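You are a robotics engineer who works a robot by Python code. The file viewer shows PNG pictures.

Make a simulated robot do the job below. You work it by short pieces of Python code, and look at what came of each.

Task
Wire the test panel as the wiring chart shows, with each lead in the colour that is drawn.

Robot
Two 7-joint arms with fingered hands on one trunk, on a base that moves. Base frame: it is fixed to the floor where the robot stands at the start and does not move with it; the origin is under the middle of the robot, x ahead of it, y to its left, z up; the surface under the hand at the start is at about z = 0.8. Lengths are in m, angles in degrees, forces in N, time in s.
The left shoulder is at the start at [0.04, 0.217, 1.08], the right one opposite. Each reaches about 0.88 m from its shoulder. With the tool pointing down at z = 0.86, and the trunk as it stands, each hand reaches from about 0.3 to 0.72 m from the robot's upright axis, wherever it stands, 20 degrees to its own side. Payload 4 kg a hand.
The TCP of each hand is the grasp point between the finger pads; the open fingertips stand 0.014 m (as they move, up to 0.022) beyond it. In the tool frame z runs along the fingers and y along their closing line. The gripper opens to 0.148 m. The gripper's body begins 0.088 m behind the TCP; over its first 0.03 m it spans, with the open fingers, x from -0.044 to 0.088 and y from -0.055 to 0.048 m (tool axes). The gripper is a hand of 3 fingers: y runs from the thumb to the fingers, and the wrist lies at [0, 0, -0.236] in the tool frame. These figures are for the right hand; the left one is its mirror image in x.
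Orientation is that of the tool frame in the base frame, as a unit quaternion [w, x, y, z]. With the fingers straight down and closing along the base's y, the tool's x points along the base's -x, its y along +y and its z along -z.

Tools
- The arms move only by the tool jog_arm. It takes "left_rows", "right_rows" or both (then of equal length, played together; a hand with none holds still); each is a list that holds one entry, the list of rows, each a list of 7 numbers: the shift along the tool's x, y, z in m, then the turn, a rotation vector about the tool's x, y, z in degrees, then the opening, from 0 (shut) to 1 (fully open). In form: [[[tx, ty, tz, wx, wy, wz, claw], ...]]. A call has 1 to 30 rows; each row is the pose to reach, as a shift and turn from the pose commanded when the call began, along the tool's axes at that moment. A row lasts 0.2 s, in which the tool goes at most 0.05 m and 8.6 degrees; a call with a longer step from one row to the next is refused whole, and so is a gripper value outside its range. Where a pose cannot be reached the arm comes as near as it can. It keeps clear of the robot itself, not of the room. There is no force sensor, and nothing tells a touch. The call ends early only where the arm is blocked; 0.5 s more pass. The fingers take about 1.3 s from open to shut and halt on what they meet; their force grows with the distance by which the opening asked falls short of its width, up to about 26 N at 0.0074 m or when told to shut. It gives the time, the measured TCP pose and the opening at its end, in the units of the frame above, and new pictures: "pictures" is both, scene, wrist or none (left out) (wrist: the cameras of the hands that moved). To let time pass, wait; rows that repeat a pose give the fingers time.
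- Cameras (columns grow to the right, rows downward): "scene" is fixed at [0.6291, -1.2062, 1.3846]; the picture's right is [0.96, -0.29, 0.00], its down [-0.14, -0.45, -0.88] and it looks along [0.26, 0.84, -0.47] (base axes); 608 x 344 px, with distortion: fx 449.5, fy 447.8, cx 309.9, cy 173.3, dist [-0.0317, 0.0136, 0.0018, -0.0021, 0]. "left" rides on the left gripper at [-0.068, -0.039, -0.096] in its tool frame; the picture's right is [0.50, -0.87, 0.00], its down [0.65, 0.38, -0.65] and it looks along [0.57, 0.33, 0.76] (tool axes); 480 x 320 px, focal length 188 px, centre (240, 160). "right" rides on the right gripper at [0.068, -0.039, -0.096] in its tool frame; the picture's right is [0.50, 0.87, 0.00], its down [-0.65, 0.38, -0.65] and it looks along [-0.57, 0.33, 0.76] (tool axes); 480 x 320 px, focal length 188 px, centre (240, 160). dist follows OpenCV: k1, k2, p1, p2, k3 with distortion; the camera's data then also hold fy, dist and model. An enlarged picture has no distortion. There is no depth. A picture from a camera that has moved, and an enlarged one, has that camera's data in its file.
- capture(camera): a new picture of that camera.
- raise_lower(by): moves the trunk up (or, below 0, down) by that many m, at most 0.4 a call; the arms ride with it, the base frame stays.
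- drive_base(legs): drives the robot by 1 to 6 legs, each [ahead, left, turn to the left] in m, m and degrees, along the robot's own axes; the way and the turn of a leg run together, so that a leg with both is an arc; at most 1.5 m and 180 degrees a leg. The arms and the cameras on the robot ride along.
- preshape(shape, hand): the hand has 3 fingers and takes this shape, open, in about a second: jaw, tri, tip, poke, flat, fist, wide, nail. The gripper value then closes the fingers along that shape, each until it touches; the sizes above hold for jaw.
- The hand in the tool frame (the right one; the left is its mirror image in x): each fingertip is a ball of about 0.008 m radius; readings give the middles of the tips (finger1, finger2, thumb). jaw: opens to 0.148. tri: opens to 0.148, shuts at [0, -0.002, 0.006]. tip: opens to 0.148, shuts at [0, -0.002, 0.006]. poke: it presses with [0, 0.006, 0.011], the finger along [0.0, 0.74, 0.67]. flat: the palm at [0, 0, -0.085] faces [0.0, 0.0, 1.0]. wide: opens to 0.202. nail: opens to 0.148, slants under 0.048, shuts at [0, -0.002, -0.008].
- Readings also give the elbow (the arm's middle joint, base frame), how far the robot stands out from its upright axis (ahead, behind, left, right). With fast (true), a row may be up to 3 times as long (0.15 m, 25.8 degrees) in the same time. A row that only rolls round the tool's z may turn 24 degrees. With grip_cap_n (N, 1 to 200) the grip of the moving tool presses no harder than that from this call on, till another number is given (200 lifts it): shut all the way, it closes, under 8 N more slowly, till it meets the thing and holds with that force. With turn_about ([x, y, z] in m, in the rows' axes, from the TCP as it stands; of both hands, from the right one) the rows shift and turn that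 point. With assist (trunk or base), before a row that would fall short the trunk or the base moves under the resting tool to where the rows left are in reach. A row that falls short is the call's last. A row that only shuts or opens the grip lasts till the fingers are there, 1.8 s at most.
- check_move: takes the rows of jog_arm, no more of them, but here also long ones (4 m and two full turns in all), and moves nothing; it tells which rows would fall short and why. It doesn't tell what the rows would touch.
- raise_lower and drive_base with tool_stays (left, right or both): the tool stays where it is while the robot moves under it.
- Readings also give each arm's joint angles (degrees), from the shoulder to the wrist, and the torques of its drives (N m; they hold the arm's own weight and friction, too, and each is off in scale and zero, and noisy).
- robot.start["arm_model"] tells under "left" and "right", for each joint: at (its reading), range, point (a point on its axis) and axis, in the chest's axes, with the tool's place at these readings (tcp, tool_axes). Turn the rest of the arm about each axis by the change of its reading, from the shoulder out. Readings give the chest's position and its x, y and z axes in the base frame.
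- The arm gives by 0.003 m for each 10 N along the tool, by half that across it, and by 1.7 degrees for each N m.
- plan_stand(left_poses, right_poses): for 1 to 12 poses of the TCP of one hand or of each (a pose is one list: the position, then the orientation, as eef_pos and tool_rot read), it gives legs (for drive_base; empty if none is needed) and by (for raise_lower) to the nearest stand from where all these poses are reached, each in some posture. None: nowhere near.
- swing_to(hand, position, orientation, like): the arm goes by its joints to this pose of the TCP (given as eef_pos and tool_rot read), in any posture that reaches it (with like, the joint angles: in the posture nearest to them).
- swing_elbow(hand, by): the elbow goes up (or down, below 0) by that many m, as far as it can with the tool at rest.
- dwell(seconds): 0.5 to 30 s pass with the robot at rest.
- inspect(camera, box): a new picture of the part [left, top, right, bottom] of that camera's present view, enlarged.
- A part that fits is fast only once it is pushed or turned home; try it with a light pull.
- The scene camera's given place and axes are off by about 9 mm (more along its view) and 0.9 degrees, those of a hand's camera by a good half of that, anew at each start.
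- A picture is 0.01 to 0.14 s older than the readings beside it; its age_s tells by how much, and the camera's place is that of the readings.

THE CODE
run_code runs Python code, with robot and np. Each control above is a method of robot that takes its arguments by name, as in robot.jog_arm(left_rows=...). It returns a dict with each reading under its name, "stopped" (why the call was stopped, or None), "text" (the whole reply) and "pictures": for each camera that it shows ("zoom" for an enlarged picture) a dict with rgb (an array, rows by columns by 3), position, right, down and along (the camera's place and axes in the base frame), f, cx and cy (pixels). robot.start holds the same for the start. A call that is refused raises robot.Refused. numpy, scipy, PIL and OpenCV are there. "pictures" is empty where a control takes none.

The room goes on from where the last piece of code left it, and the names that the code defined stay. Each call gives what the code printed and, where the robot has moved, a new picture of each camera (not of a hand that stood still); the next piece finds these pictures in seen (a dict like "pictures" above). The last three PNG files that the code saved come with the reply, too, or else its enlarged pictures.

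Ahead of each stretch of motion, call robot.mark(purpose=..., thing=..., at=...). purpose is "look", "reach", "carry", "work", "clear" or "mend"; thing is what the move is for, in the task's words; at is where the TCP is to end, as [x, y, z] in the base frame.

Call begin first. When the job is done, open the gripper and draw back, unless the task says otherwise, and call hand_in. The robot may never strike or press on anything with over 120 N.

Request:
begin()

```text
The code runs in /workdir/runs/start0.
t: 0.0
left_eef_pos: [0.4214, 0.1619, 1.0593]
left_tool_rot: [0.0, 0.001, 1.0, -0.001]
left_finger_gap: 0.1481
left_shape: jaw
left_fingertips: [[-0.0709, 0.0419, 0.0063], [0.0714, 0.0406, 0.0062], [-0.0001, -0.0813, 0.0059]]
left_joint angles: [118.8, 36.8, -88.1, 106.2, -107.1, 126.5, -62.1]
left_joint torques: [14.04, -1.83, 5.32, -2.5, 0.07, -0.2, 0.08]
left_elbow: [0.3102, 0.4085, 1.2296]
right_eef_pos: [0.4549, -0.257, 1.14]
right_tool_rot: [-0.001, 0.0, 1.0, 0.0]
right_finger_gap: 0.148
right_shape: jaw
right_fingertips: [[0.0709, 0.0408, 0.006], [-0.0713, 0.0409, 0.0061], [-0.0001, -0.0819, 0.0064]]
right_joint angles: [130.1, 41.5, -96.6, 88.0, -116.3, 143.2, 84.0]
right_joint torques: [13.59, -4.55, 6.07, -2.49, 0.04, 0.05, -0.04]
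right_elbow: [0.2666, -0.4347, 1.2652]
trunk travel left (down, up): [-0.25, 0.256]
robot x, y, heading: [0.0025, -0.0021, -0.0]
stands out: [0.537, 0.276, 0.474, 0.508]
chest position: [0.0048, 0.0014, 1.0791]
chest axes: [[1.0, 0.0, -0.0042], [0.0, 1.0, 0.0003], [0.0042, -0.0003, 1.0]]
at 0 s; pictures: scene, right, left
```

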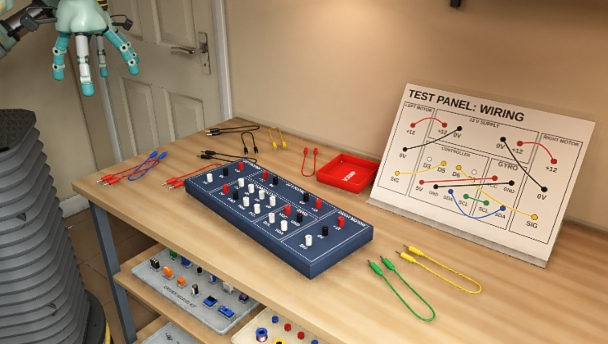

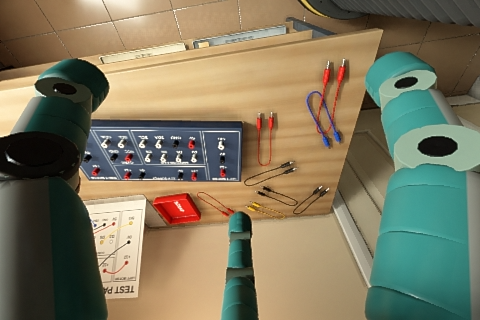

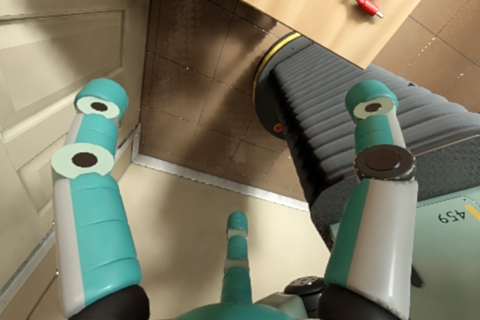

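```python
import numpy as np, cv2
from PIL import Image
print(robot.start.keys())
print(robot.start['text'] if 'text' in robot.start else '')
for k,v in robot.start['pictures'].items():
    print(k,{a:(b if a!='rgb' else b.shape) for a,b in v.items()})
print(robot.start['arm_model'])
z=robot.inspect(camera='scene',box=[370,75,600,270])
print({a:(b if a!='rgb' else b.shape) for a,b in z['pictures']['zoom'].items()})
z=robot.inspect(camera='scene',box=[180,150,380,285])
z=robot.inspect(camera='scene',box=[80,110,330,210])
```

```text
dict_keys(['stopped', 'text', 't', 'left_eef_pos', 'left_tool_rot', 'left_finger_gap', 'left_shape', 'left_fingertips', 'left_joint angles', 'left_joint torques', 'left_elbow', 'right_eef_pos', 'right_tool_rot', 'right_finger_gap', 'right_shape', 'right_fingertips', 'right_joint angles', 'right_joint torques', 'right_elbow', 'trunk travel left (down, up)', 'robot x, y, heading', 'stands out', 'chest position', 'chest axes', 'pictures', 'arm_model'])
t: 0.0
left_eef_pos: [0.4214, 0.1619, 1.0593]
left_tool_rot: [0.0, 0.001, 1.0, -0.001]
left_finger_gap: 0.1481
left_shape: jaw
left_fingertips: [[-0.0709, 0.0419, 0.0063], [0.0714, 0.0406, 0.0062], [-0.0001, -0.0813, 0.0059]]
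left_joint angles: [118.8, 36.8, -88.1, 106.2, -107.1, 126.5, -62.1]
left_joint torques: [14.04, -1.83, 5.32, -2.5, 0.07, -0.2, 0.08]
left_elbow: [0.3102, 0.4085, 1.2296]
right_eef_pos: [0.4549, -0.257, 1.14]
right_tool_rot: [-0.001, 0.0, 1.0, 0.0]
right_finger_gap: 0.148
right_shape: jaw
right_fingertips: [[0.0709, 0.0408, 0.006], [-0.0713, 0.0409, 0.0061], [-0.0001, -0.0819, 0.0064]]
right_joint angles: [130.1, 41.5, -96.6, 88.0, -116.3, 143.2, 84.0]
right_joint torques: [13.59, -4.55, 6.07, -2.49, 0.04, 0.05, -0.04]
right_elbow: [0.2666, -0.4347, 1.2652]
trunk travel left (down, up): [-0.25, 0.256]
robot x, y, heading: [0.0025, -0.0021, -0.0]
stands out: [0.537, 0.276, 0.474, 0.508]
chest position: [0.0048, 0.0014, 1.0791]
chest axes: [[1.0, 0.0, -0.0042], [0.0, 1.0, 0.0003], [0.0042, -0.0003, 1.0]]
scene {'position': array([ 0.6291, -1.2062,  1.3846]), 'right': array([ 0.957 , -0.2901,  0.    ]), 'down': array([-0.1362, -0.4494, -0.8829]), 'along': array([ 0.2561,  0.845 , -0.4695]), 'f': 449.5, 'cx': 309.9, 'cy': 173.3, 'fy': 447.8, 'dist': array([-0.0317,  0.0136,  0.0018, -0.0021,  0.    ]), 'model': 'radial', 'age_s': 0.033, 'rgb': (344, 608, 3)}
right {'position': array([ 0.3886, -0.2951,  1.2369]), 'right': array([-5.007e-01,  8.656e-01,  6.000e-04]), 'down': array([0.6561, 0.3791, 0.6526]), 'along': array([ 0.5647,  0.3271, -0.7577]), 'f': 187.9, 'cx': 240.0, 'cy': 160.0, 'age_s': 0.027, 'rgb': (320, 480, 3)}
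left {'position': array([0.4907, 0.1233, 1.1576]), 'right': array([-0.5   , -0.8661,  0.0012]), 'down': array([-0.6544,  0.3787,  0.6545]), 'along': array([-0.5673,  0.3264, -0.7561]), 'f': 187.9, 'cx': 240.0, 'cy': 160.0, 'age_s': 0.036, 'rgb': (320, 480, 3)}
{'left': {'at': [118.8, 36.76, -88.12, 106.21, -107.07, 126.51, -62.14], 'range': [[-66.0, 170.0], [-23.0, 147.0], [-147.0, 147.0], [2.0, 144.0], [-164.0, 164.0], [-164.0, 164.0], [-172.0, 172.0]], 'point': [[0.0354, 0.1467, 0.0009], [0.0354, 0.2169, 0.0009], [0.1122, 0.2825, 0.0435], [0.3065, 0.4115, 0.1525], [0.3568, 0.3388, 0.184], [0.4119, 0.1621, 0.2214], [0.4123, 0.1621, 0.1664]], 'axis': [[0.0, -1.0, 0.0003], [-0.4854, 0.0003, 0.8743], [-0.7004, -0.5986, -0.3887], [0.5023, -0.0266, -0.8643], [-0.2914, 0.9358, -0.1982], [0.4004, 0.7657, 0.5033], [-0.0077, 0.0, 1.0]], 'slides': [False, False, False, False, False, False, False], 'tcp': [0.4137, 0.1621, -0.0143], 'tool_axes': [[-1.0, -0.0005, -0.0077], [-0.0005, 1.0, 0.0], [0.0077, 0.0, -1.0]]}, 'right': {'at': [130.12, 41.45, -96.62, 88.03, -116.27, 143.17, 84.01], 'range': [[-66.0, 170.0], [-23.0, 147.0], [-147.0, 147.0], [2.0, 144.0], [-164.0, 164.0], [-164.0, 164.0], [-172.0, 172.0]], 'point': [[0.0354, -0.1461, 0.001], [0.0354, -0.2162, 0.001], [0.098, -0.2887, 0.0543], [0.2613, -0.4356, 0.1886], [0.3308, -0.3921, 0.2343], [0.4431, -0.2558, 0.3012], [0.4436, -0.2558, 0.2462]], 'axis': [[0.0, -1.0, 0.0003], [0.6476, -0.0002, -0.762], [0.5711, -0.6618, 0.4856], [-0.5852, 0.0866, 0.8063], [0.595, 0.7214, 0.3543], [0.094, 0.8611, -0.4996], [0.0074, -0.0001, -1.0]], 'slides': [False, False, False, False, False, False, False], 'tcp': [0.4449, -0.2558, 0.0655], 'tool_axes': [[-1.0, -0.0001, -0.0074], [-0.0001, 1.0, -0.0001], [0.0074, -0.0001, -1.0]]}}
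{'position': array([ 0.6291, -1.2062,  1.3846]), 'right': array([ 0.957 , -0.2901,  0.    ]), 'down': array([-0.1362, -0.4494, -0.8829]), 'along': array([ 0.2561,  0.845 , -0.4695]), 'f': 781.8, 'cx': 62.3, 'cy': 174.9, 'age_s': 0.033, 'rgb': (346, 608, 3)}
at 0 s; pictures: 002_zoom.png, 003_zoom.png, 004_zoom.png
```

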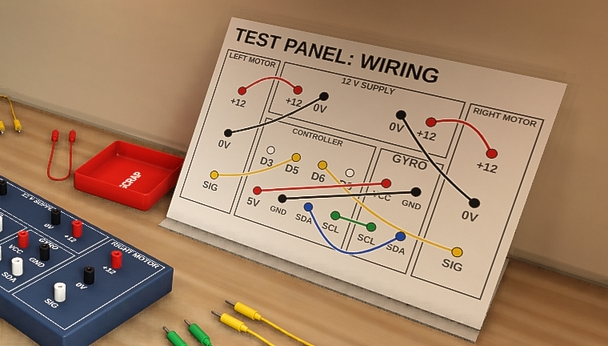

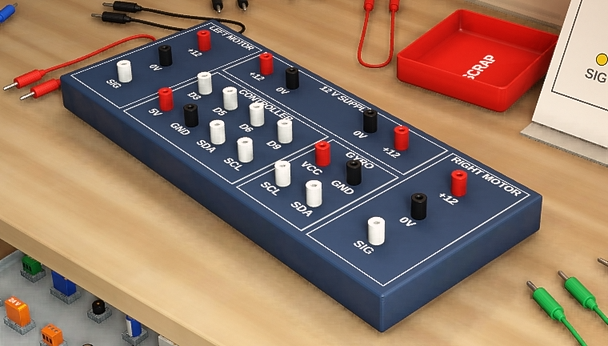

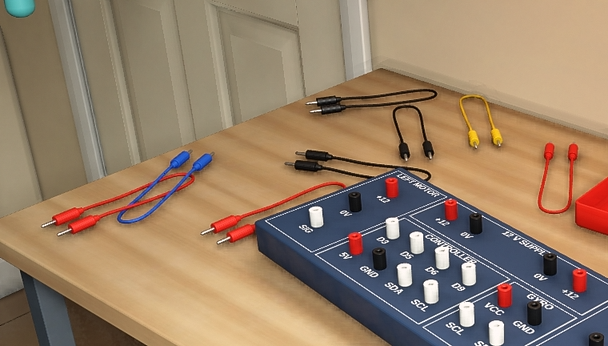

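```python
z=robot.inspect(camera='scene',box=[385,95,485,220])
z=robot.inspect(camera='scene',box=[410,145,530,225])
z=robot.inspect(camera='scene',box=[480,120,590,240])
```

```text
at 0 s; pictures: 005_zoom.png, 006_zoom.png, 007_zoom.png
```

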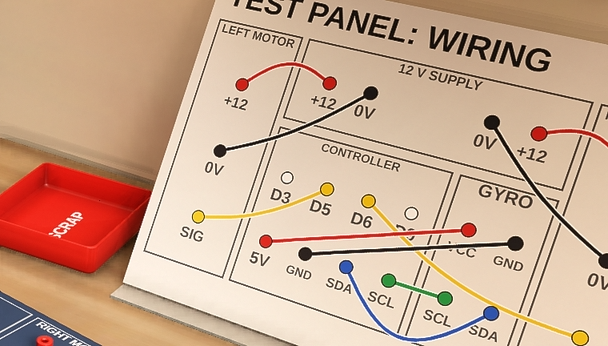

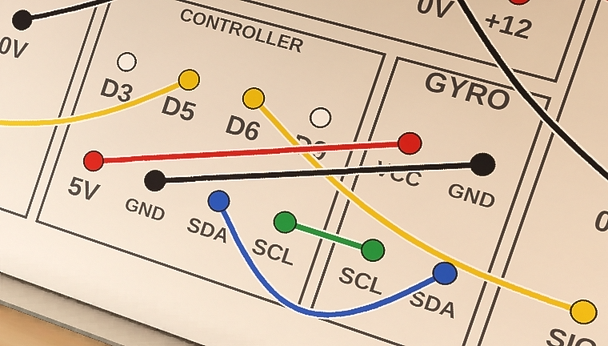

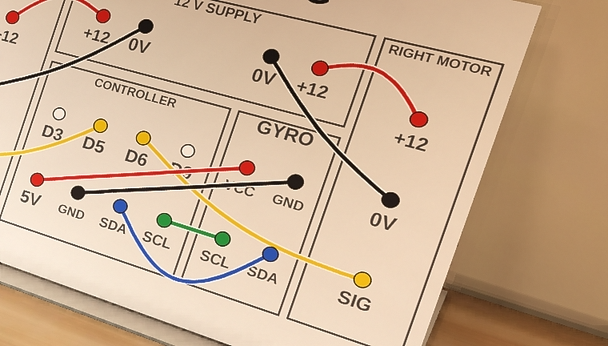

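```python
z=robot.inspect(camera='right',box=[240,45,370,175])
z=robot.inspect(camera='right',box=[190,150,340,230])
z=robot.inspect(camera='right',box=[75,105,255,230])
```

```text
at 0 s; pictures: 008_zoom.png, 009_zoom.png, 010_zoom.png
```

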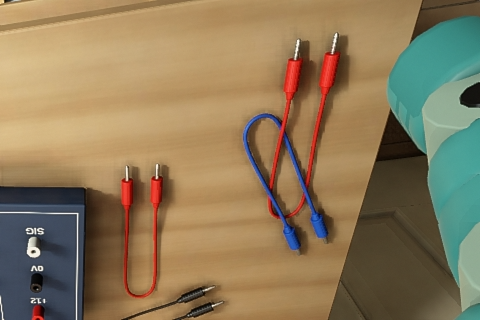

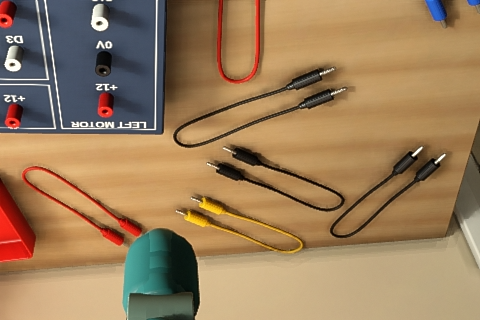

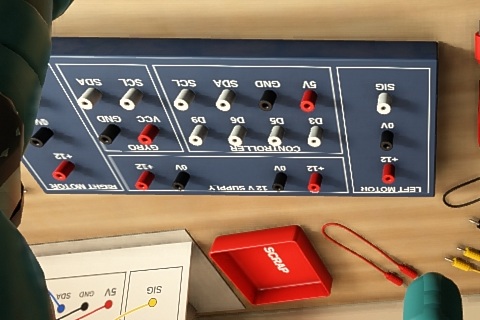

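```python
def zoom(cam,box):
    return robot.inspect(camera=cam,box=box)['pictures']['zoom']
def sheet(ims,name,cols=2):
    h=max(i.shape[0] for i in ims); w=max(i.shape[1] for i in ims)
    rows=(len(ims)+cols-1)//cols
    S=np.zeros((rows*h,cols*w,3),np.uint8)
    for k,i in enumerate(ims):
        r,c=divmod(k,cols); S[r*h:r*h+i.shape[0],c*w:c*w+i.shape[1]]=i
    Image.fromarray(S).save(name)
sheet([zoom('scene',b)['rgb'] for b in ([85,140,185,197],[155,140,255,197],[195,112,295,169],[270,130,370,187])],'a.png')
sheet([zoom('scene',b)['rgb'] for b in ([355,235,455,292],[395,240,495,297],[360,270,460,327],[300,140,400,197])],'b.png')
sheet([zoom('right',b)['rgb'] for b in ([290,50,370,103],[285,100,365,153],[230,105,310,158],[235,150,315,203],[190,180,270,233],[265,175,345,228])],'c.png')
```

```text
at 0 s; pictures: a.png, b.png, c.png
```

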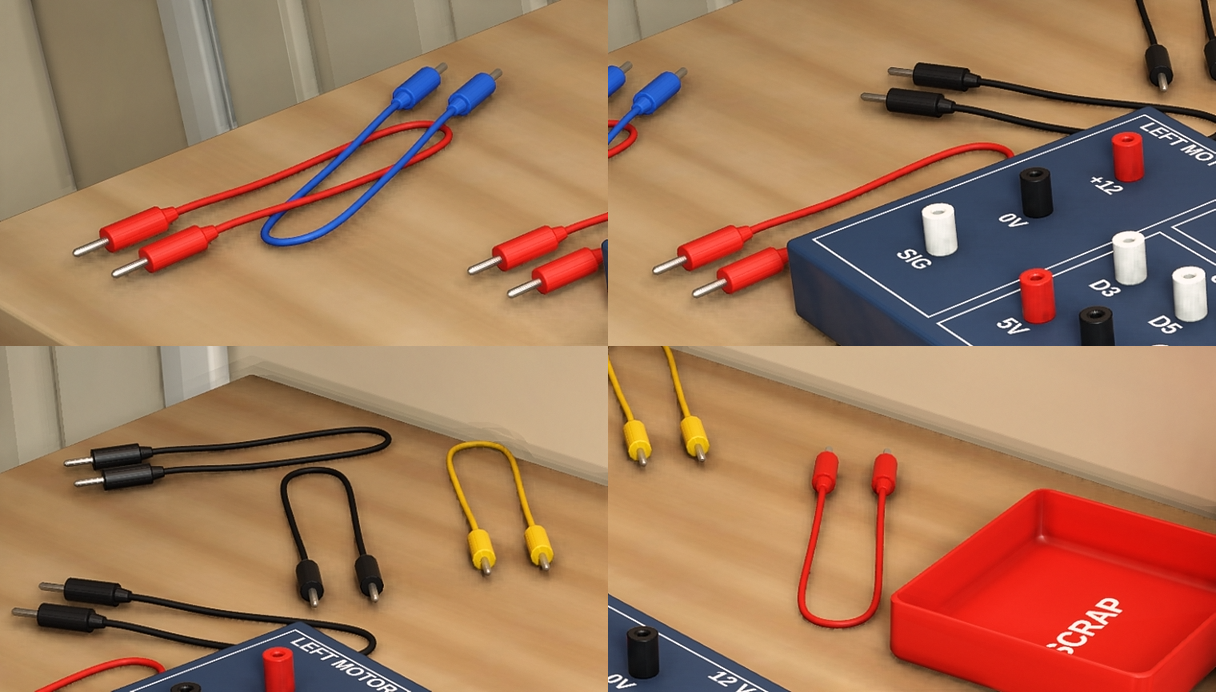

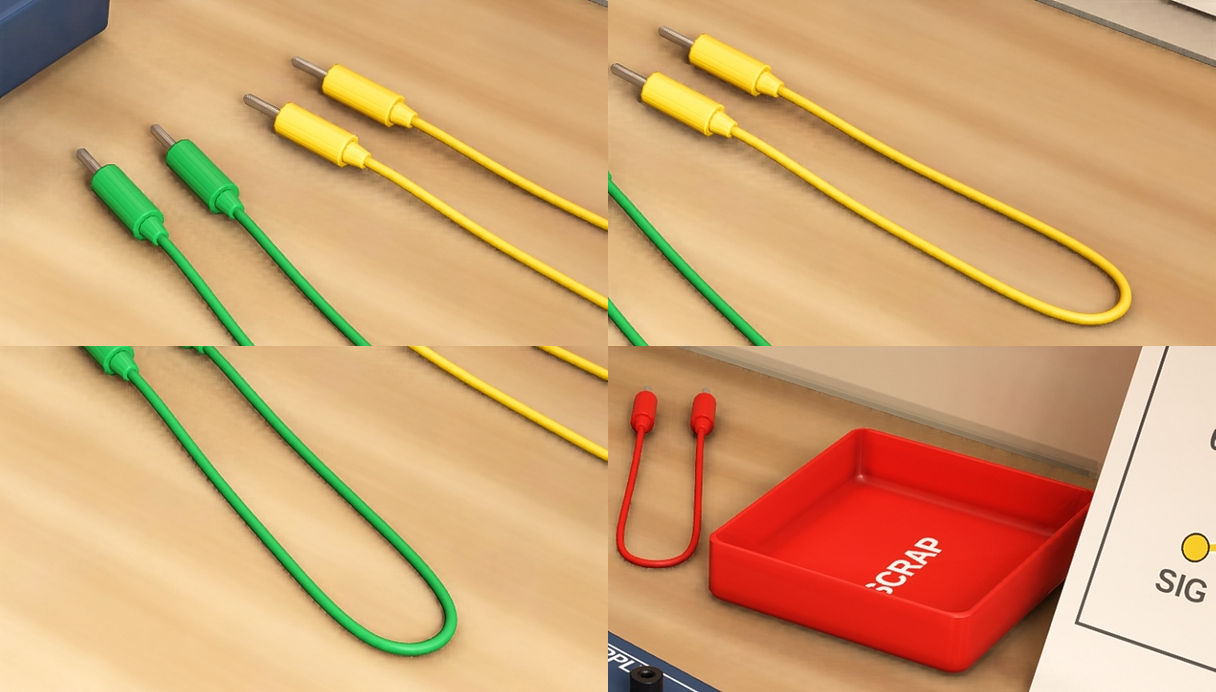

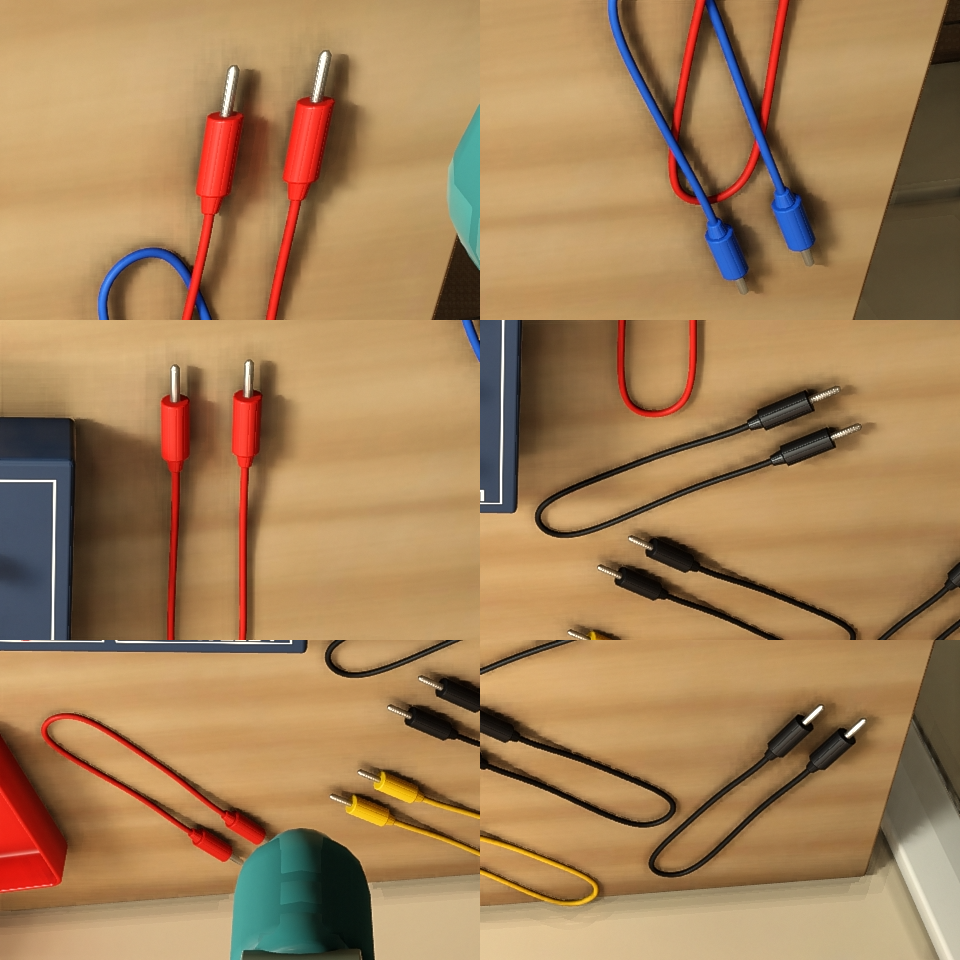

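```python
from scipy.spatial.transform import Rotation as Rot
def ray(c,u,v):
    if 'dist' in c and c.get('dist') is not None:
        K=np.array([[c['f'],0,c['cx']],[0,c['fy'],c['cy']],[0,0,1]])
        x,y=cv2.undistortPoints(np.array([[[u,v]]],float),K,np.array(c['dist']))[0,0]
    else:
        x=(u-c['cx'])/c['f']; y=(v-c['cy'])/c.get('fy',c['f'])
    d=np.array(c['along'])+x*np.array(c['right'])+y*np.array(c['down'])
    return np.array(c['position']),d/np.linalg.norm(d)
def onz(c,u,v,z):
    o,d=ray(c,u,v); return o+d*(z-o[2])/d[2]
def proj(c,P):
    P=np.atleast_2d(P)-np.array(c['position'])
    X=np.stack([P@c['right'],P@c['down'],P@c['along']],1)
    if 'dist' in c and c.get('dist') is not None:
        K=np.array([[c['f'],0,c['cx']],[0,c['fy'],c['cy']],[0,0,1]])
        return cv2.projectPoints(X,np.zeros(3),np.zeros(3),K,np.array(c['dist']))[0][:,0]
    return np.stack([c['cx']+c['f']*X[:,0]/X[:,2],c['cy']+c.get('fy',c['f'])*X[:,1]/X[:,2]],1)
def tri(obs):
    A=np.zeros((3,3));b=np.zeros(3);rs=[ray(*o) for o in obs]
    for o,d in rs:
        M=np.eye(3)-np.outer(d,d);A+=M;b+=M@o
    p=np.linalg.solve(A,b)
    return p,[np.linalg.norm(np.cross(p-o,d)) for o,d in rs]
zs=zoom('scene',[180,150,380,285]); zr=zoom('right',[75,105,255,230])
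zs2=zoom('scene',[80,110,330,210]); zr2=zoom('right',[240,45,370,175])
for n,a,b in [('SIG',(124,63),(383,103)),('LM12',(204,33),(389,177)),('5V',(166,91),(308,104)),('gSDA',(313,184),(86,102)),('RM12',(458,174),(61,174)),('S12R',(401,129),(143,184))]:
    print(n,tri([(zs,*a),(zr,*b)]))
for n,a,b in [('redtip',(45,226),(337,34)),('redtip2',(59,235),(298,40)),('r2',(202,234),(158,165)),('r2b',(218,243),(128,166))]:
    print(n,tri([(zs2,*a),(zr2,*b)]))
def topview(c,z,x0,x1,y0,y1,res=0.001):
    # image up = +x, left = +y
    xs=np.arange(x1,x0,-res); ys=np.arange(y1,y0,-res)
    X,Y=np.meshgrid(xs,ys,indexing='ij')
    P=np.stack([X.ravel(),Y.ravel(),np.full(X.size,z)],1)
    uv=proj(c,P).astype(np.float32).reshape(X.shape+(2,))
    return cv2.remap(c['rgb'],uv[...,0],uv[...,1],cv2.INTER_CUBIC)
S0=robot.start['pictures']['scene']; R0=robot.start['pictures']['right']
T=topview(S0,0.8,0.2,1.4,-1.0,0.4,0.0015).copy()
for x in np.arange(0.2,1.41,0.1):
    r=int((1.4-x)/0.0015); cv2.line(T,(0,r),(T.shape[1],r),(255,255,255),1); cv2.putText(T,'%.1f'%x,(0,r-2),0,0.4,(255,255,0))
for y in np.arange(-1,0.41,0.1):
    r=int((0.4-y)/0.0015); cv2.line(T,(r,0),(r,T.shape[0]),(255,255,255),1); cv2.putText(T,'%.1f'%y,(r+2,12),0,0.4,(255,255,0))
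Image.fromarray(T).save('top.png')
```

```text
SIG (array([ 0.66872041, -0.19129474,  0.85055244]), [np.float64(0.009165322723694422), np.float64(0.009165322723694034)])
LM12 (array([ 0.75841718, -0.13891686,  0.84738853]), [np.float64(0.0058662554224427664), np.float64(0.005866255422442826)])
5V (array([ 0.70316779, -0.25725794,  0.85163915]), [np.float64(0.006210967629605534), np.float64(0.006210967629605495)])
gSDA (array([ 0.80075247, -0.44828177,  0.85596788]), [np.float64(0.0017685946946306766), np.float64(0.0017685946946307293)])
RM12 (array([ 0.92236745, -0.4637677 ,  0.85426134]), [np.float64(0.00045899377663730323), np.float64(0.00045899377663724913)])
S12R (array([ 0.89787903, -0.38220111,  0.85300162]), [np.float64(0.001181881259064252), np.float64(0.001181881259064492)])
redtip (array([ 0.37822715, -0.05736139,  0.80829538]), [np.float64(0.016025988786113828), np.float64(0.016025988786113877)])
redtip2 (array([ 0.39618272, -0.08175708,  0.80734092]), [np.float64(0.014413865116522094), np.float64(0.014413865116522049)])
r2 (array([ 0.54725352, -0.11218646,  0.79871102]), [np.float64(0.010293882806554055), np.float64(0.010293882806554114)])
r2b (array([ 0.56353063, -0.13853934,  0.7991336 ]), [np.float64(0.0102755012782413), np.float64(0.01027550127824128)])
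at 0 s; pictures: top.png
```

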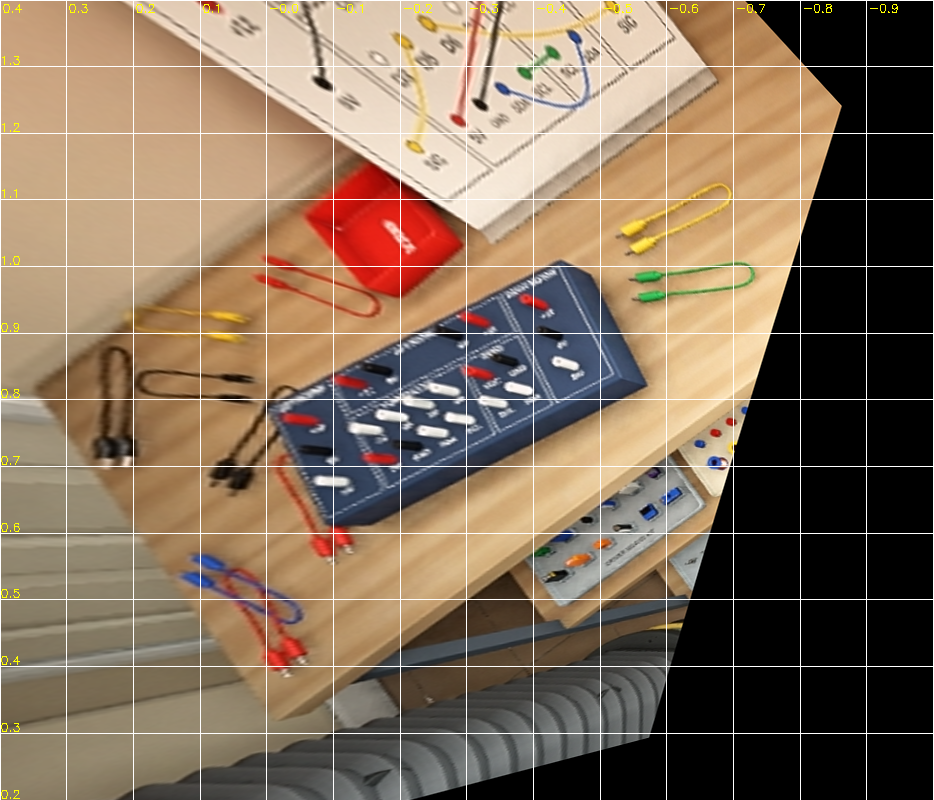

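```python
sheet([zoom('scene',b)['rgb'] for b in ([0,0,190,108],[0,170,300,340])],'a.png')
sheet([zoom('right',b)['rgb'] for b in ([0,0,240,160],[200,0,440,160])]+[zoom('left',b)['rgb'] for b in ([200,0,440,160],[60,100,300,260])],'b.png')
print(proj(S0,[[0.4214+0.0709,0.1619+0.0419,1.053],[0.4214-0.0714,0.1619+0.0406,1.053],[0.4214,0.1619-0.0813,1.053]]))
import inspect as _i
print([m for m in dir(robot) if not m.startswith('_')])
```

```text
[[125.76198767  64.13440206]
 [ 73.11246744  68.19301007]
 [ 94.92886624  77.34588898]]
['Refused', 'start']
at 0 s; pictures: a.png, b.png
```

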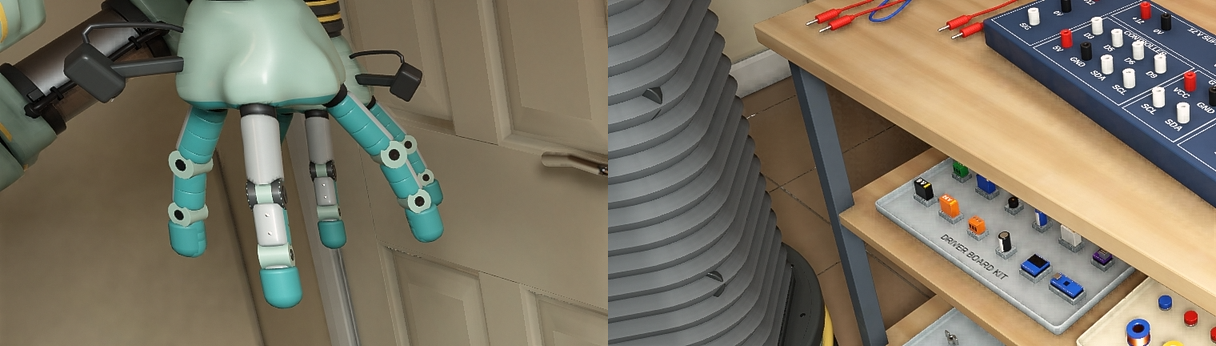

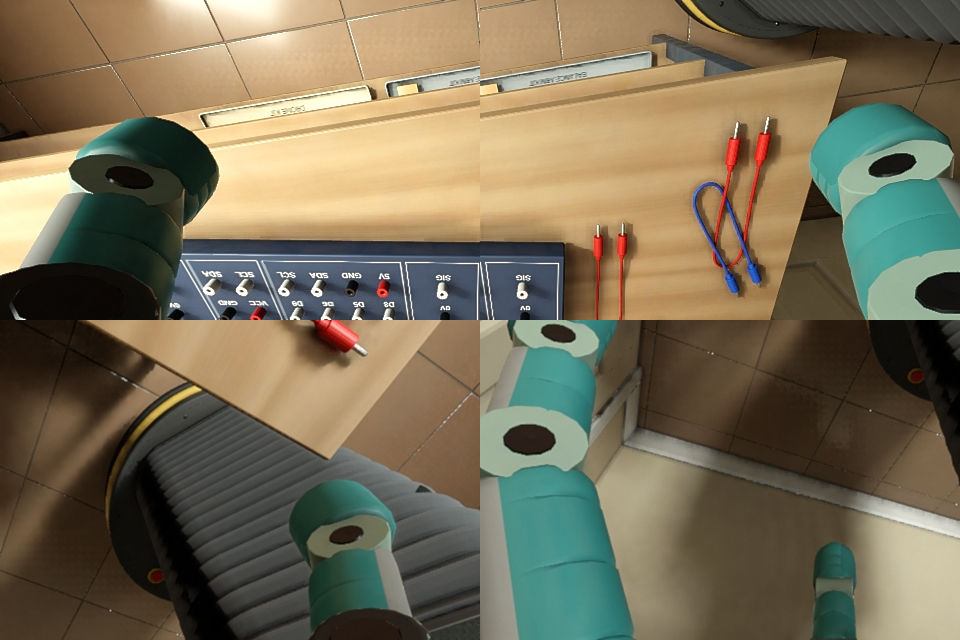

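```python
def Rq(q): return Rot.from_quat([q[1],q[2],q[3],q[0]]).as_matrix()
def qR(R):
    q=Rot.from_matrix(R).as_quat(); return [float(q[3]),float(q[0]),float(q[1]),float(q[2])]
def pose(r,h): return np.array(r[h+'_eef_pos']),Rq(r[h+'_tool_rot'])
def tipsW(r,h):
    p,R=pose(r,h); return p+np.array(r[h+'_fingertips'])@R.T
st=robot.start
zA=zoom('scene',[45,45,145,102])
im=zA['rgb'].copy()
for h in('left','right'):
    uv=proj(zA,tipsW(st,h)); print(h,uv)
    for u,v in uv: cv2.circle(im,(int(u),int(v)),3,(255,0,0) if h=='left' else (255,255,0),-1)
Image.fromarray(cv2.resize(im,None,fx=2,fy=2,interpolation=cv2.INTER_CUBIC)).save('a.png')
zB=zoom('scene',[195,155,295,212]); zC=zoom('scene',[255,185,355,252])
Image.fromarray(cv2.resize(zB['rgb'],None,fx=2,fy=2,interpolation=cv2.INTER_CUBIC)).save('b.png')
Image.fromarray(cv2.resize(zC['rgb'],None,fx=2,fy=2,interpolation=cv2.INTER_CUBIC)).save('c.png')
for z in (zA,zB,zC): print({a:(b if a!='rgb' else b.shape) for a,b in z.items()})
```

```text
left [[488.99292911 118.70128454]
 [173.62522945 140.75568216]
 [304.2524826  195.41723051]]
right [[ 26.7873049  203.52647505]
 [477.90874472 171.34381094]
 [203.64181577 294.98900142]]
{'position': array([ 0.6291, -1.2062,  1.3846]), 'right': array([ 0.957 , -0.2901,  0.    ]), 'down': array([-0.1362, -0.4494, -0.8829]), 'along': array([ 0.2561,  0.845 , -0.4695]), 'f': 2657.7, 'cx': 1582.5, 'cy': 771.2, 'age_s': 0.033, 'rgb': (346, 608, 3)}
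{'position': array([ 0.6291, -1.2062,  1.3846]), 'right': array([ 0.957 , -0.2901,  0.    ]), 'down': array([-0.1362, -0.4494, -0.8829]), 'along': array([ 0.2561,  0.845 , -0.4695]), 'f': 2715.2, 'cx': 696.1, 'cy': 111.1, 'age_s': 0.033, 'rgb': (346, 608, 3)}
{'position': array([ 0.6291, -1.2062,  1.3846]), 'right': array([ 0.957 , -0.2901,  0.    ]), 'down': array([-0.1362, -0.4494, -0.8829]), 'along': array([ 0.2561,  0.845 , -0.4695]), 'f': 2305.9, 'cx': 328.9, 'cy': -60.3, 'age_s': 0.033, 'rgb': (346, 608, 3)}
at 0 s; pictures: a.png, b.png, c.png
```

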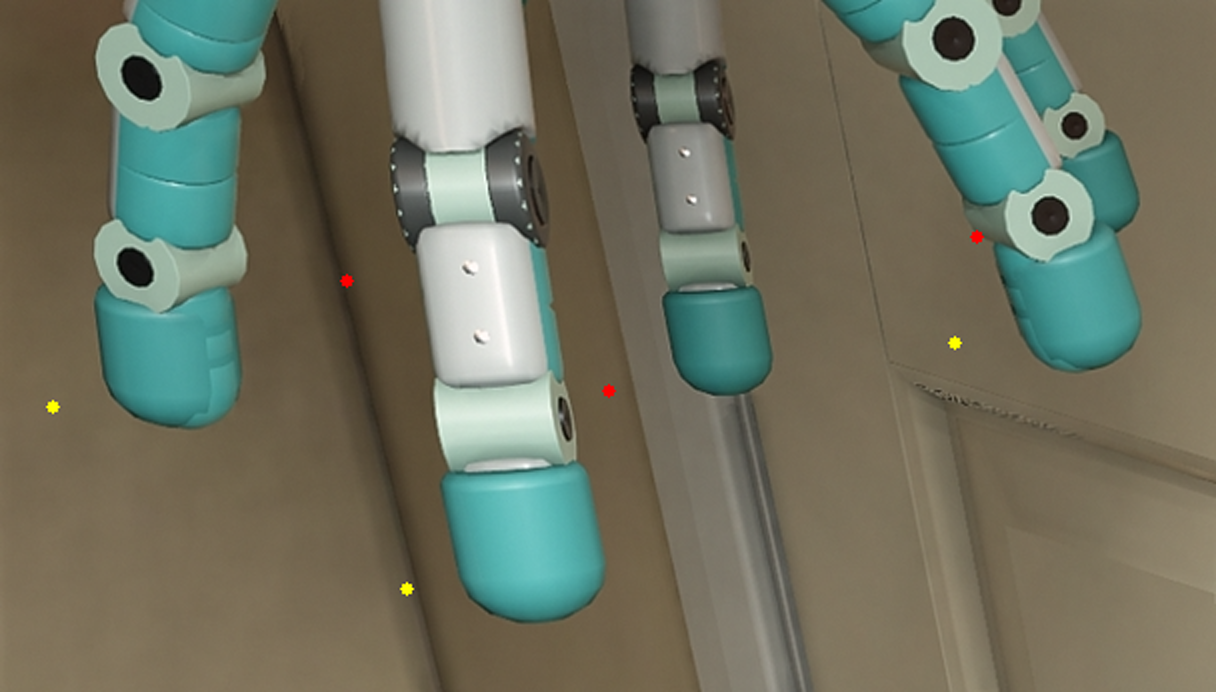

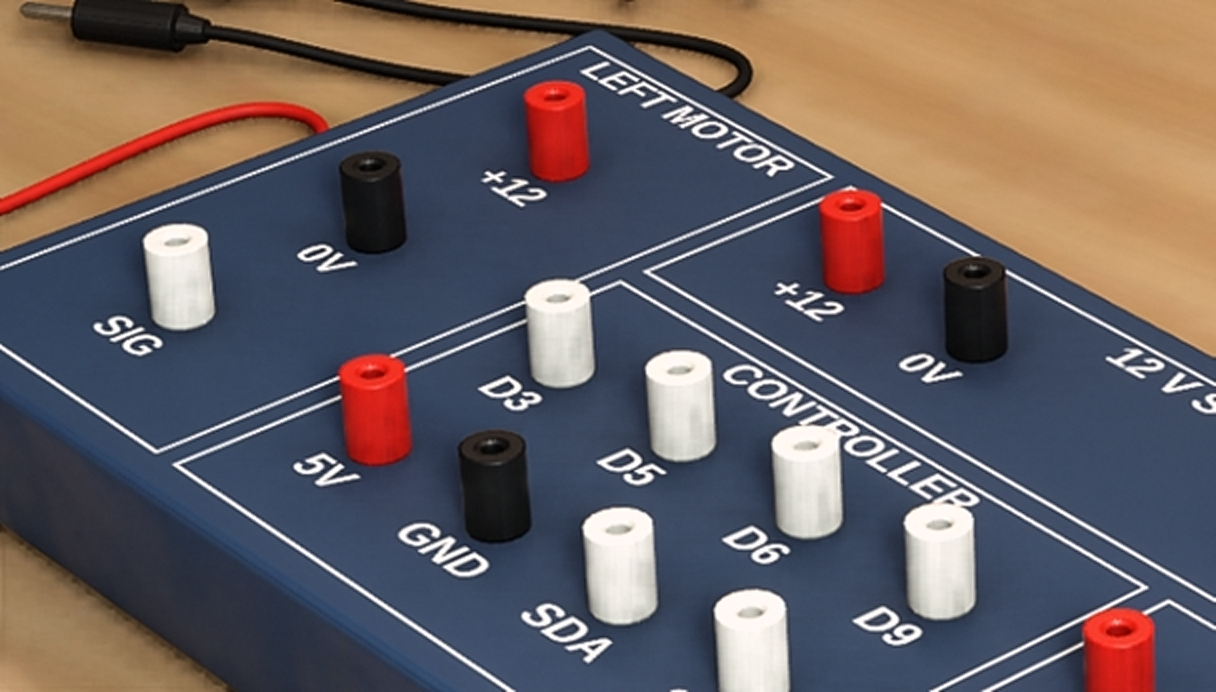

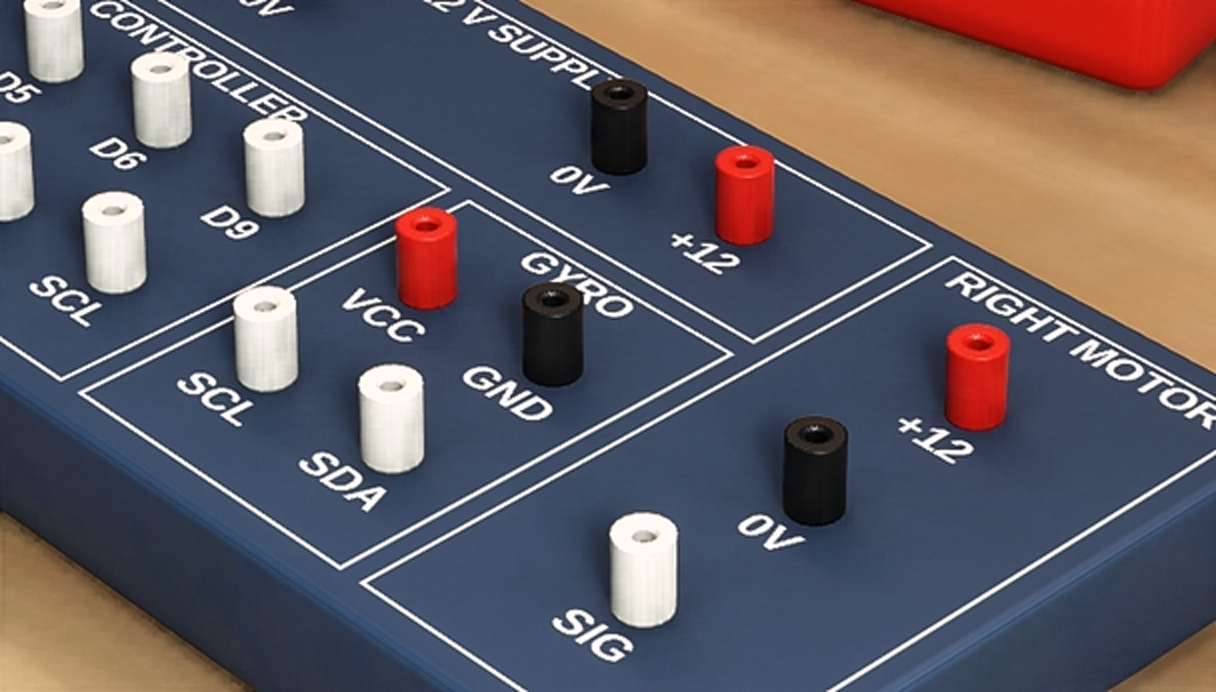

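```python
zD=zoom('right',[155,125,245,190]); zE=zoom('right',[85,125,175,190])
Image.fromarray(cv2.resize(zD['rgb'],None,fx=2,fy=2,interpolation=cv2.INTER_CUBIC)).save('b.png')
Image.fromarray(cv2.resize(zE['rgb'],None,fx=2,fy=2,interpolation=cv2.INTER_CUBIC)).save('c.png')
for z in (zD,zE): print({a:(b if a!='rgb' else b.shape) for a,b in z.items()})
im=cv2.resize(R0['rgb'],None,fx=2,fy=2,interpolation=cv2.INTER_CUBIC)
for (u,v),t in zip(proj(R0,tipsW(st,'right')),tipsW(st,'right')):
    d=(t-R0['position'])@R0['along']
    cv2.circle(im,(int(2*u),int(2*v)),int(2*188*0.008/d),(255,0,0),1)
Image.fromarray(im).save('a.png')
```

```text
{'position': array([ 0.3886, -0.2951,  1.2369]), 'right': array([-5.007e-01,  8.656e-01,  6.000e-04]), 'down': array([0.6561, 0.3791, 0.6526]), 'along': array([ 0.5647,  0.3271, -0.7577]), 'f': 925.0, 'cx': 436.9, 'cy': 172.3, 'age_s': 0.027, 'rgb': (320, 480, 3)}
{'position': array([ 0.3886, -0.2951,  1.2369]), 'right': array([-5.007e-01,  8.656e-01,  6.000e-04]), 'down': array([0.6561, 0.3791, 0.6526]), 'along': array([ 0.5647,  0.3271, -0.7577]), 'f': 925.0, 'cx': 781.5, 'cy': 172.3, 'age_s': 0.027, 'rgb': (320, 480, 3)}
at 0 s; pictures: b.png, c.png, a.png
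```

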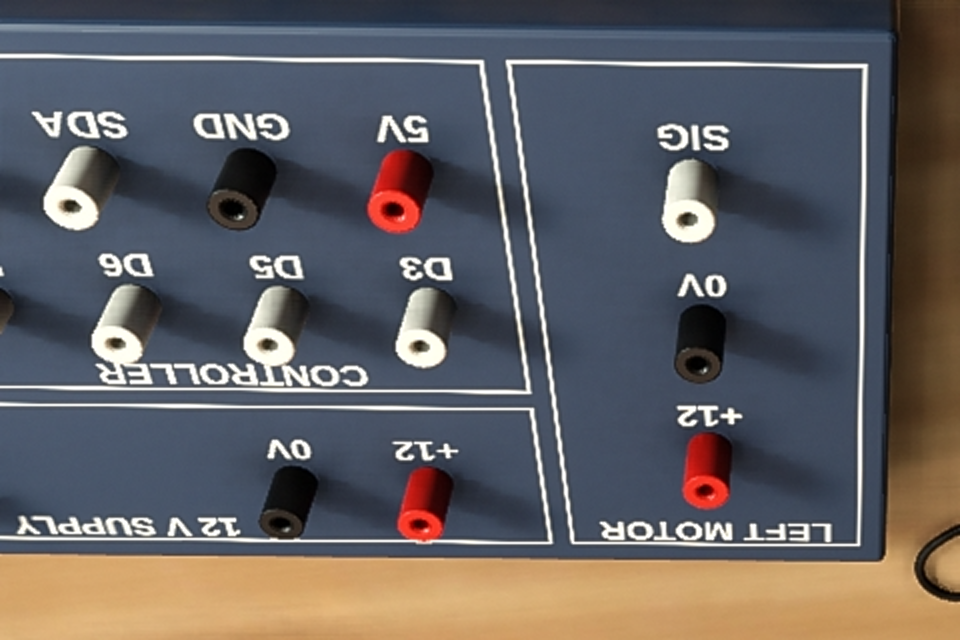

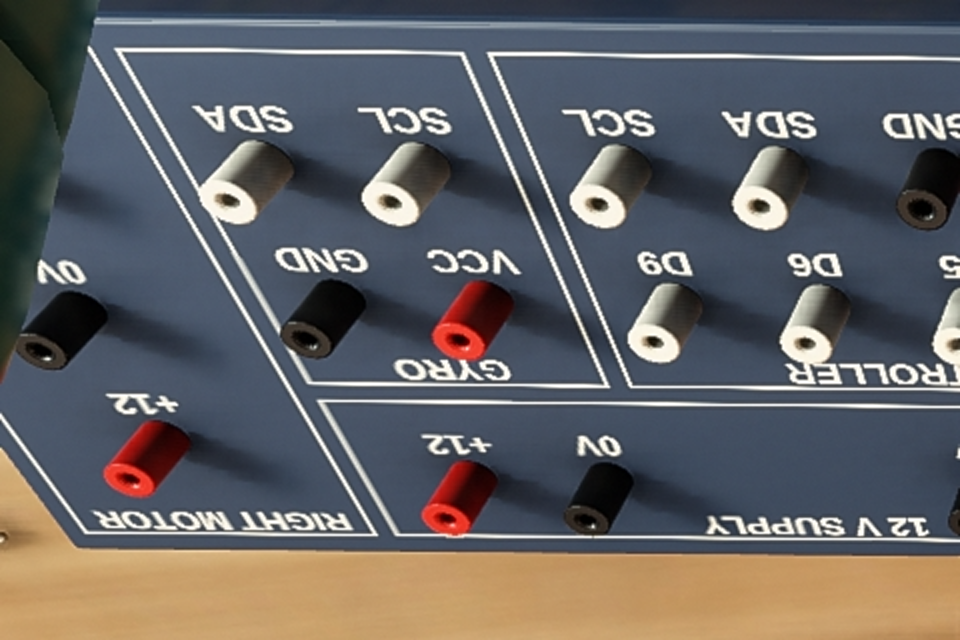

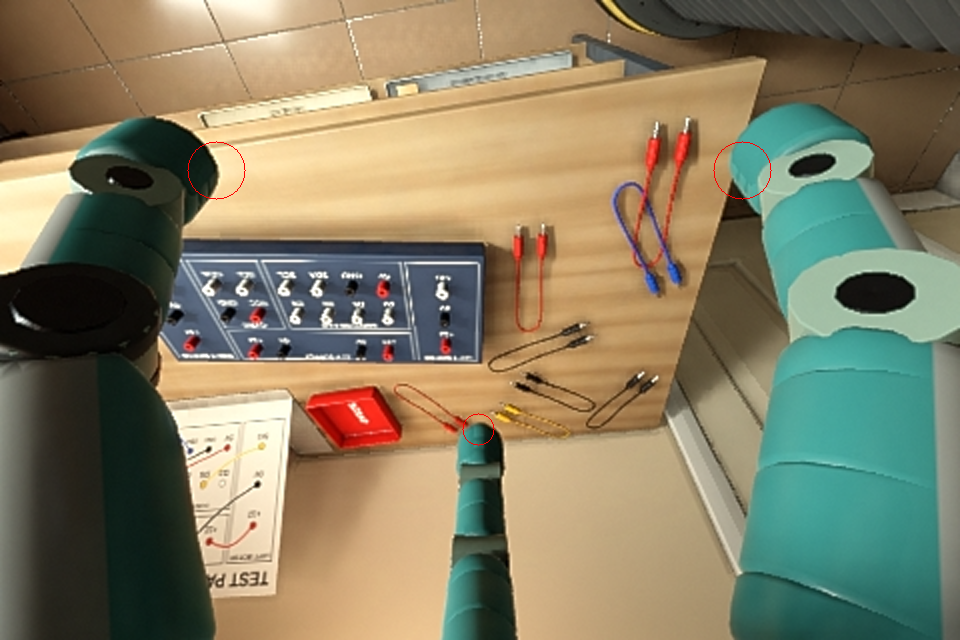

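```python
from scipy.optimize import least_squares
def corr(c,x):
    # x: 3 shift (camera axes), 3 rotvec (camera axes)
    A=np.stack([c['right'],c['down'],c['along']],1).astype(float)
    U,_,Vt=np.linalg.svd(A);A=U@Vt
    B=A@Rot.from_rotvec(x[3:6]).as_matrix()
    d=dict(c); d['position']=np.array(c['position'])+A@x[:3]; d['right'],d['down'],d['along']=B.T
    return d
OBS=[]  # (cam, shotid, camdict, name, u, v, sigma)
def add(cam,shot,c,pts,s=2.,sig=0.7):
    for n,(u,v) in pts.items(): OBS.append((cam,shot,c,n,(u+.5)/s,(v+.5)/s,sig))
add('scene',0,zB,{'LSIG':(177,241),'L0':(371,168),'L12':(555,97),'S12L':(851,206),'S0L':(974,274),'D3':(558,298),'D5':(679,369),'D6':(806,445),'D9':(938,523),'5V':(373,373),'GND':(492,449),'SDA':(618,529),'SCL':(750,611),'VCC':(1119,630)})
add('scene',0,zC,{'S0R':(619,95),'S12R':(745,163),'VCC':(426,226),'gGND':(552,301),'gSCL':(265,306),'gSDA':(391,385),'R12':(978,344),'R0':(815,435),'RSIG':(644,536),'D9':(273,138),'D6':(160,69),'SCL':(113,211)})
add('right',1,zD,{'LSIG':(688,219),'L0':(697,364),'L12':(705,490),'5V':(393,210),'GND':(232,208),'SDA':(70,206),'D3':(420,347),'D5':(269,345),'D6':(117,344),'S12L':(420,524),'S0L':(282,523)})
add('right',1,zE,{'gSDA':(227,200),'gSCL':(390,202),'SCL':(596,204),'SDA':(759,206),'GND':(922,208),'gGND':(307,340),'VCC':(459,341),'D9':(655,342),'D6':(806,344),'R0':(41,349),'R12':(129,479),'S12R':(447,518),'S0R':(588,519)})
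names=sorted({o[3] for o in OBS})
tr=tipsW(st,'right'); tl=tipsW(st,'left')
TIP=[(zA,tr[0],(178/2,385/2)),(zA,tr[1],(1080/2,320/2)),(zA,tr[2],(532/2,570/2)),(zA,tl[2],(722/2,358/2)),(zA,tl[0],(1100/2,195/2))]
def res(x):
    xs,xr,z=x[:6],x[6:12],x[12]; P=x[13:].reshape(-1,2); r=[]
    for cam,shot,c,n,u,v,s in OBS:
        p=np.r_[P[names.index(n)],z]
        r+=list((proj(corr(c,xs if cam=='scene' else xr),p)[0]-(u,v))/s)
    for c,p,uv in TIP: r+=list((proj(corr(c,xs),p)[0]-uv)/6)
    r+=list(xs/np.array([.007,.007,.015,.012,.012,.012]))+list(xr/np.array([.004,.004,.012,.007,.007,.007]))
    return np.array(r)
P0=[onz(*[o for o in OBS if o[3]==n][0][2:3],*[o for o in OBS if o[3]==n][0][4:6],0.85)[:2] for n in names]
sol=least_squares(res,np.r_[np.zeros(12),0.85,np.ravel(P0)],x_scale=0.01)
np.set_printoptions(precision=4,suppress=True,linewidth=150)
x=sol.x; print(x[:6],x[6:12],x[12],sol.cost); print(res(x)[-22:])
CAL={'scene':x[:6],'right':x[6:12],'left':np.zeros(6)}
SOCK={n:np.r_[p,x[12]] for n,p in zip(names,x[13:].reshape(-1,2))}
e=SOCK['gSDA']-SOCK['5V']; e/=np.linalg.norm(e); f=np.array([-e[1],e[0],0]); print(e,np.degrees(np.arctan2(f[1],f[0])))
for n in names: print(n,SOCK[n],np.round(1000*np.array([(SOCK[n]-SOCK['5V'])@e,(SOCK[n]-SOCK['5V'])@f]),1))
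zs2c=corr(zs2,CAL['scene']); zr2c=corr(zr2,CAL['right'])
for n,a,b in [('redtip',(45,226),(337,34)),('redtip2',(59,235),(298,40)),('r2',(202,234),(158,165)),('r2b',(218,243),(128,166))]:
    print(n,tri([(zs2c,*a),(zr2c,*b)]))
```

```text
[-0.0015 -0.0062  0.0009 -0.0029 -0.0145 -0.0202] [-0.0002 -0.0024  0.011  -0.0027 -0.0043  0.0099] 0.8584550243165188 12.083803964085725
[ 0.378  -0.8617 -0.4586  0.3715 -0.292  -0.2984  0.5754  0.0838 -0.2727  1.2443 -0.2183 -0.8835  0.0624 -0.2429 -1.2048 -1.6859 -0.0402 -0.6122
  0.9163 -0.3862 -0.6148  1.4109]
[ 0.4766 -0.8791  0.    ] 28.466341007651295
5V [ 0.6904 -0.2597  0.8585] [0. 0.]
D3 [ 0.7296 -0.2382  0.8585] [-0.2 44.8]
D5 [ 0.7485 -0.273   0.8585] [39.4 44.8]
D6 [ 0.7675 -0.308   0.8585] [79.3 44.8]
D9 [ 0.7863 -0.3429  0.8585] [118.9  44.7]
GND [ 0.7092 -0.2946  0.8585] [39.6 -0.1]
L0 [ 0.6995 -0.172   0.8585] [-72.8  49.8]
L12 [ 0.7413 -0.149   0.8585] [-73.   97.5]
LSIG [ 0.6575 -0.1949  0.8585] [-72.7   2. ]
R0 [ 0.868  -0.4827  0.8585] [280.7  49.9]
R12 [ 0.9103 -0.4601  0.8585] [281.   97.8]
RSIG [ 0.8263 -0.5062  0.8585] [281.5   2. ]
S0L [ 0.8126 -0.2491  0.8585] [ 49.  112.5]
S0R [ 0.8648 -0.3452  0.8585] [158.3 112.6]
S12L [ 0.7938 -0.2143  0.8585] [  9.4 112.5]
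S12R [ 0.8839 -0.3803  0.8585] [198.3 112.7]
SCL [ 0.7471 -0.3647  0.8585] [119.4  -0.2]
SDA [ 0.7281 -0.3297  0.8585] [79.6 -0.2]
VCC [ 0.8107 -0.3875  0.8585] [169.7  44.9]
gGND [ 0.8297 -0.4222  0.8585] [209.3  45. ]
gSCL [ 0.7714 -0.4092  0.8585] [170.  -0.]
gSDA [ 0.7903 -0.4441  0.8585] [209.8   0. ]
redtip (array([ 0.3721, -0.0599,  0.8054]), [np.float64(0.0016748402690090942), np.float64(0.0016748402690089914)])
redtip2 (array([ 0.3901, -0.085 ,  0.8058]), [np.float64(0.0006623843903841075), np.float64(0.0006623843903840579)])
r2 (array([ 0.5381, -0.1205,  0.8058]), [np.float64(5.6082439073369245e-05), np.float64(5.608243907330628e-05)])
r2b (array([ 0.5541, -0.1455,  0.8059]), [np.float64(0.0005658817180620205), np.float64(0.0005658817180619647)])
at 0 s; pictures: none, as the robot has not moved
```

```python
def zc(cam,box): return corr(zoom(cam,box),CAL[cam])
def toprect(cs,z,o,ang,u0,u1,v0,v1,res):
    # picture up = heading ang, right = to its right
    a=np.radians(ang); V=np.array([np.cos(a),np.sin(a),0]); U=np.array([np.sin(a),-np.cos(a),0])
    vs=np.arange(v1,v0,-res); us=np.arange(u0,u1,res)
    VV,UU=np.meshgrid(vs,us,indexing='ij')
    P=np.r_[o[:2],z]+UU.reshape(-1,1)*U+VV.reshape(-1,1)*V
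    out=np.zeros(UU.shape+(3,),np.uint8)
    for c in cs:
        uv=(proj(c,P)-0.5).astype(np.float32).reshape(UU.shape+(2,))
        im=cv2.remap(c['rgb'],uv[...,0],uv[...,1],cv2.INTER_CUBIC)
        h,w=c['rgb'].shape[:2]
        m=(uv[...,0]>1)&(uv[...,0]<w-2)&(uv[...,1]>1)&(uv[...,1]<h-2)&(((P-c['position'])@c['along']).reshape(UU.shape)>0.01)
        out[m]=im[m]
    return out
def grid(T,u0,u1,v0,v1,res,step):
    T=T.copy()
    for v in np.arange(np.ceil(v0/step)*step,v1,step):
        r=int(round((v1-v)/res)); cv2.line(T,(0,r),(12,r),(255,255,255),1); cv2.putText(T,'%.2f'%v,(14,r+4),0,0.4,(255,255,0))
        for u in np.arange(np.ceil(u0/step)*step,u1,step): cv2.drawMarker(T,(int(round((u-u0)/res)),r),(255,255,255),cv2.MARKER_CROSS,5)
    for u in np.arange(np.ceil(u0/step)*step,u1,step):
        r=int(round((u-u0)/res)); cv2.putText(T,'%.2f'%u,(r-12,12),0,0.4,(255,255,0))
    return T
cs=[corr(S0,CAL['scene'])]+[zc('scene',[x,y,x+150,y+86]) for x in range(60,500,140) for y in (105,180,255)]
a=(-0.4,0.9,0.2,1.0,0.001)
Image.fromarray(grid(toprect(cs,0.806,np.zeros(2),32,*a),*a,0.1)).save('a.png')
cr=[corr(R0,CAL['right'])]+[zc('right',[x,y,x+120,y+80]) for x in range(60,380,110) for y in (20,90,160)]
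Image.fromarray(grid(toprect(cr,0.806,np.zeros(2),32,*a),*a,0.1)).save('b.png')
```

```text
Traceback (most recent call last):
  File "code10", line 25, in <module>
    cs=[corr(S0,CAL['scene'])]+[zc('scene',[x,y,x+150,y+86]) for x in range(60,500,140) for y in (105,180,255)]
                                ~~^^^^^^^^^^^^^^^^^^^^^^^^^^
  File "code10", line 2, in zc
    def zc(cam,box): return corr(zoom(cam,box),CAL[cam])
                                 ~~~~^^^^^^^^^
  File "code4", line 3, in zoom
    return robot.inspect(camera=cam,box=box)['pictures']['zoom']
           ~~~~~~~~~~~~~^^^^^^^^^^^^^^^^^^^^
Refused: 630 is not a number from 0 to 608
at 0 s; pictures: 046_zoom.png, 047_zoom.png, 048_zoom.png
```

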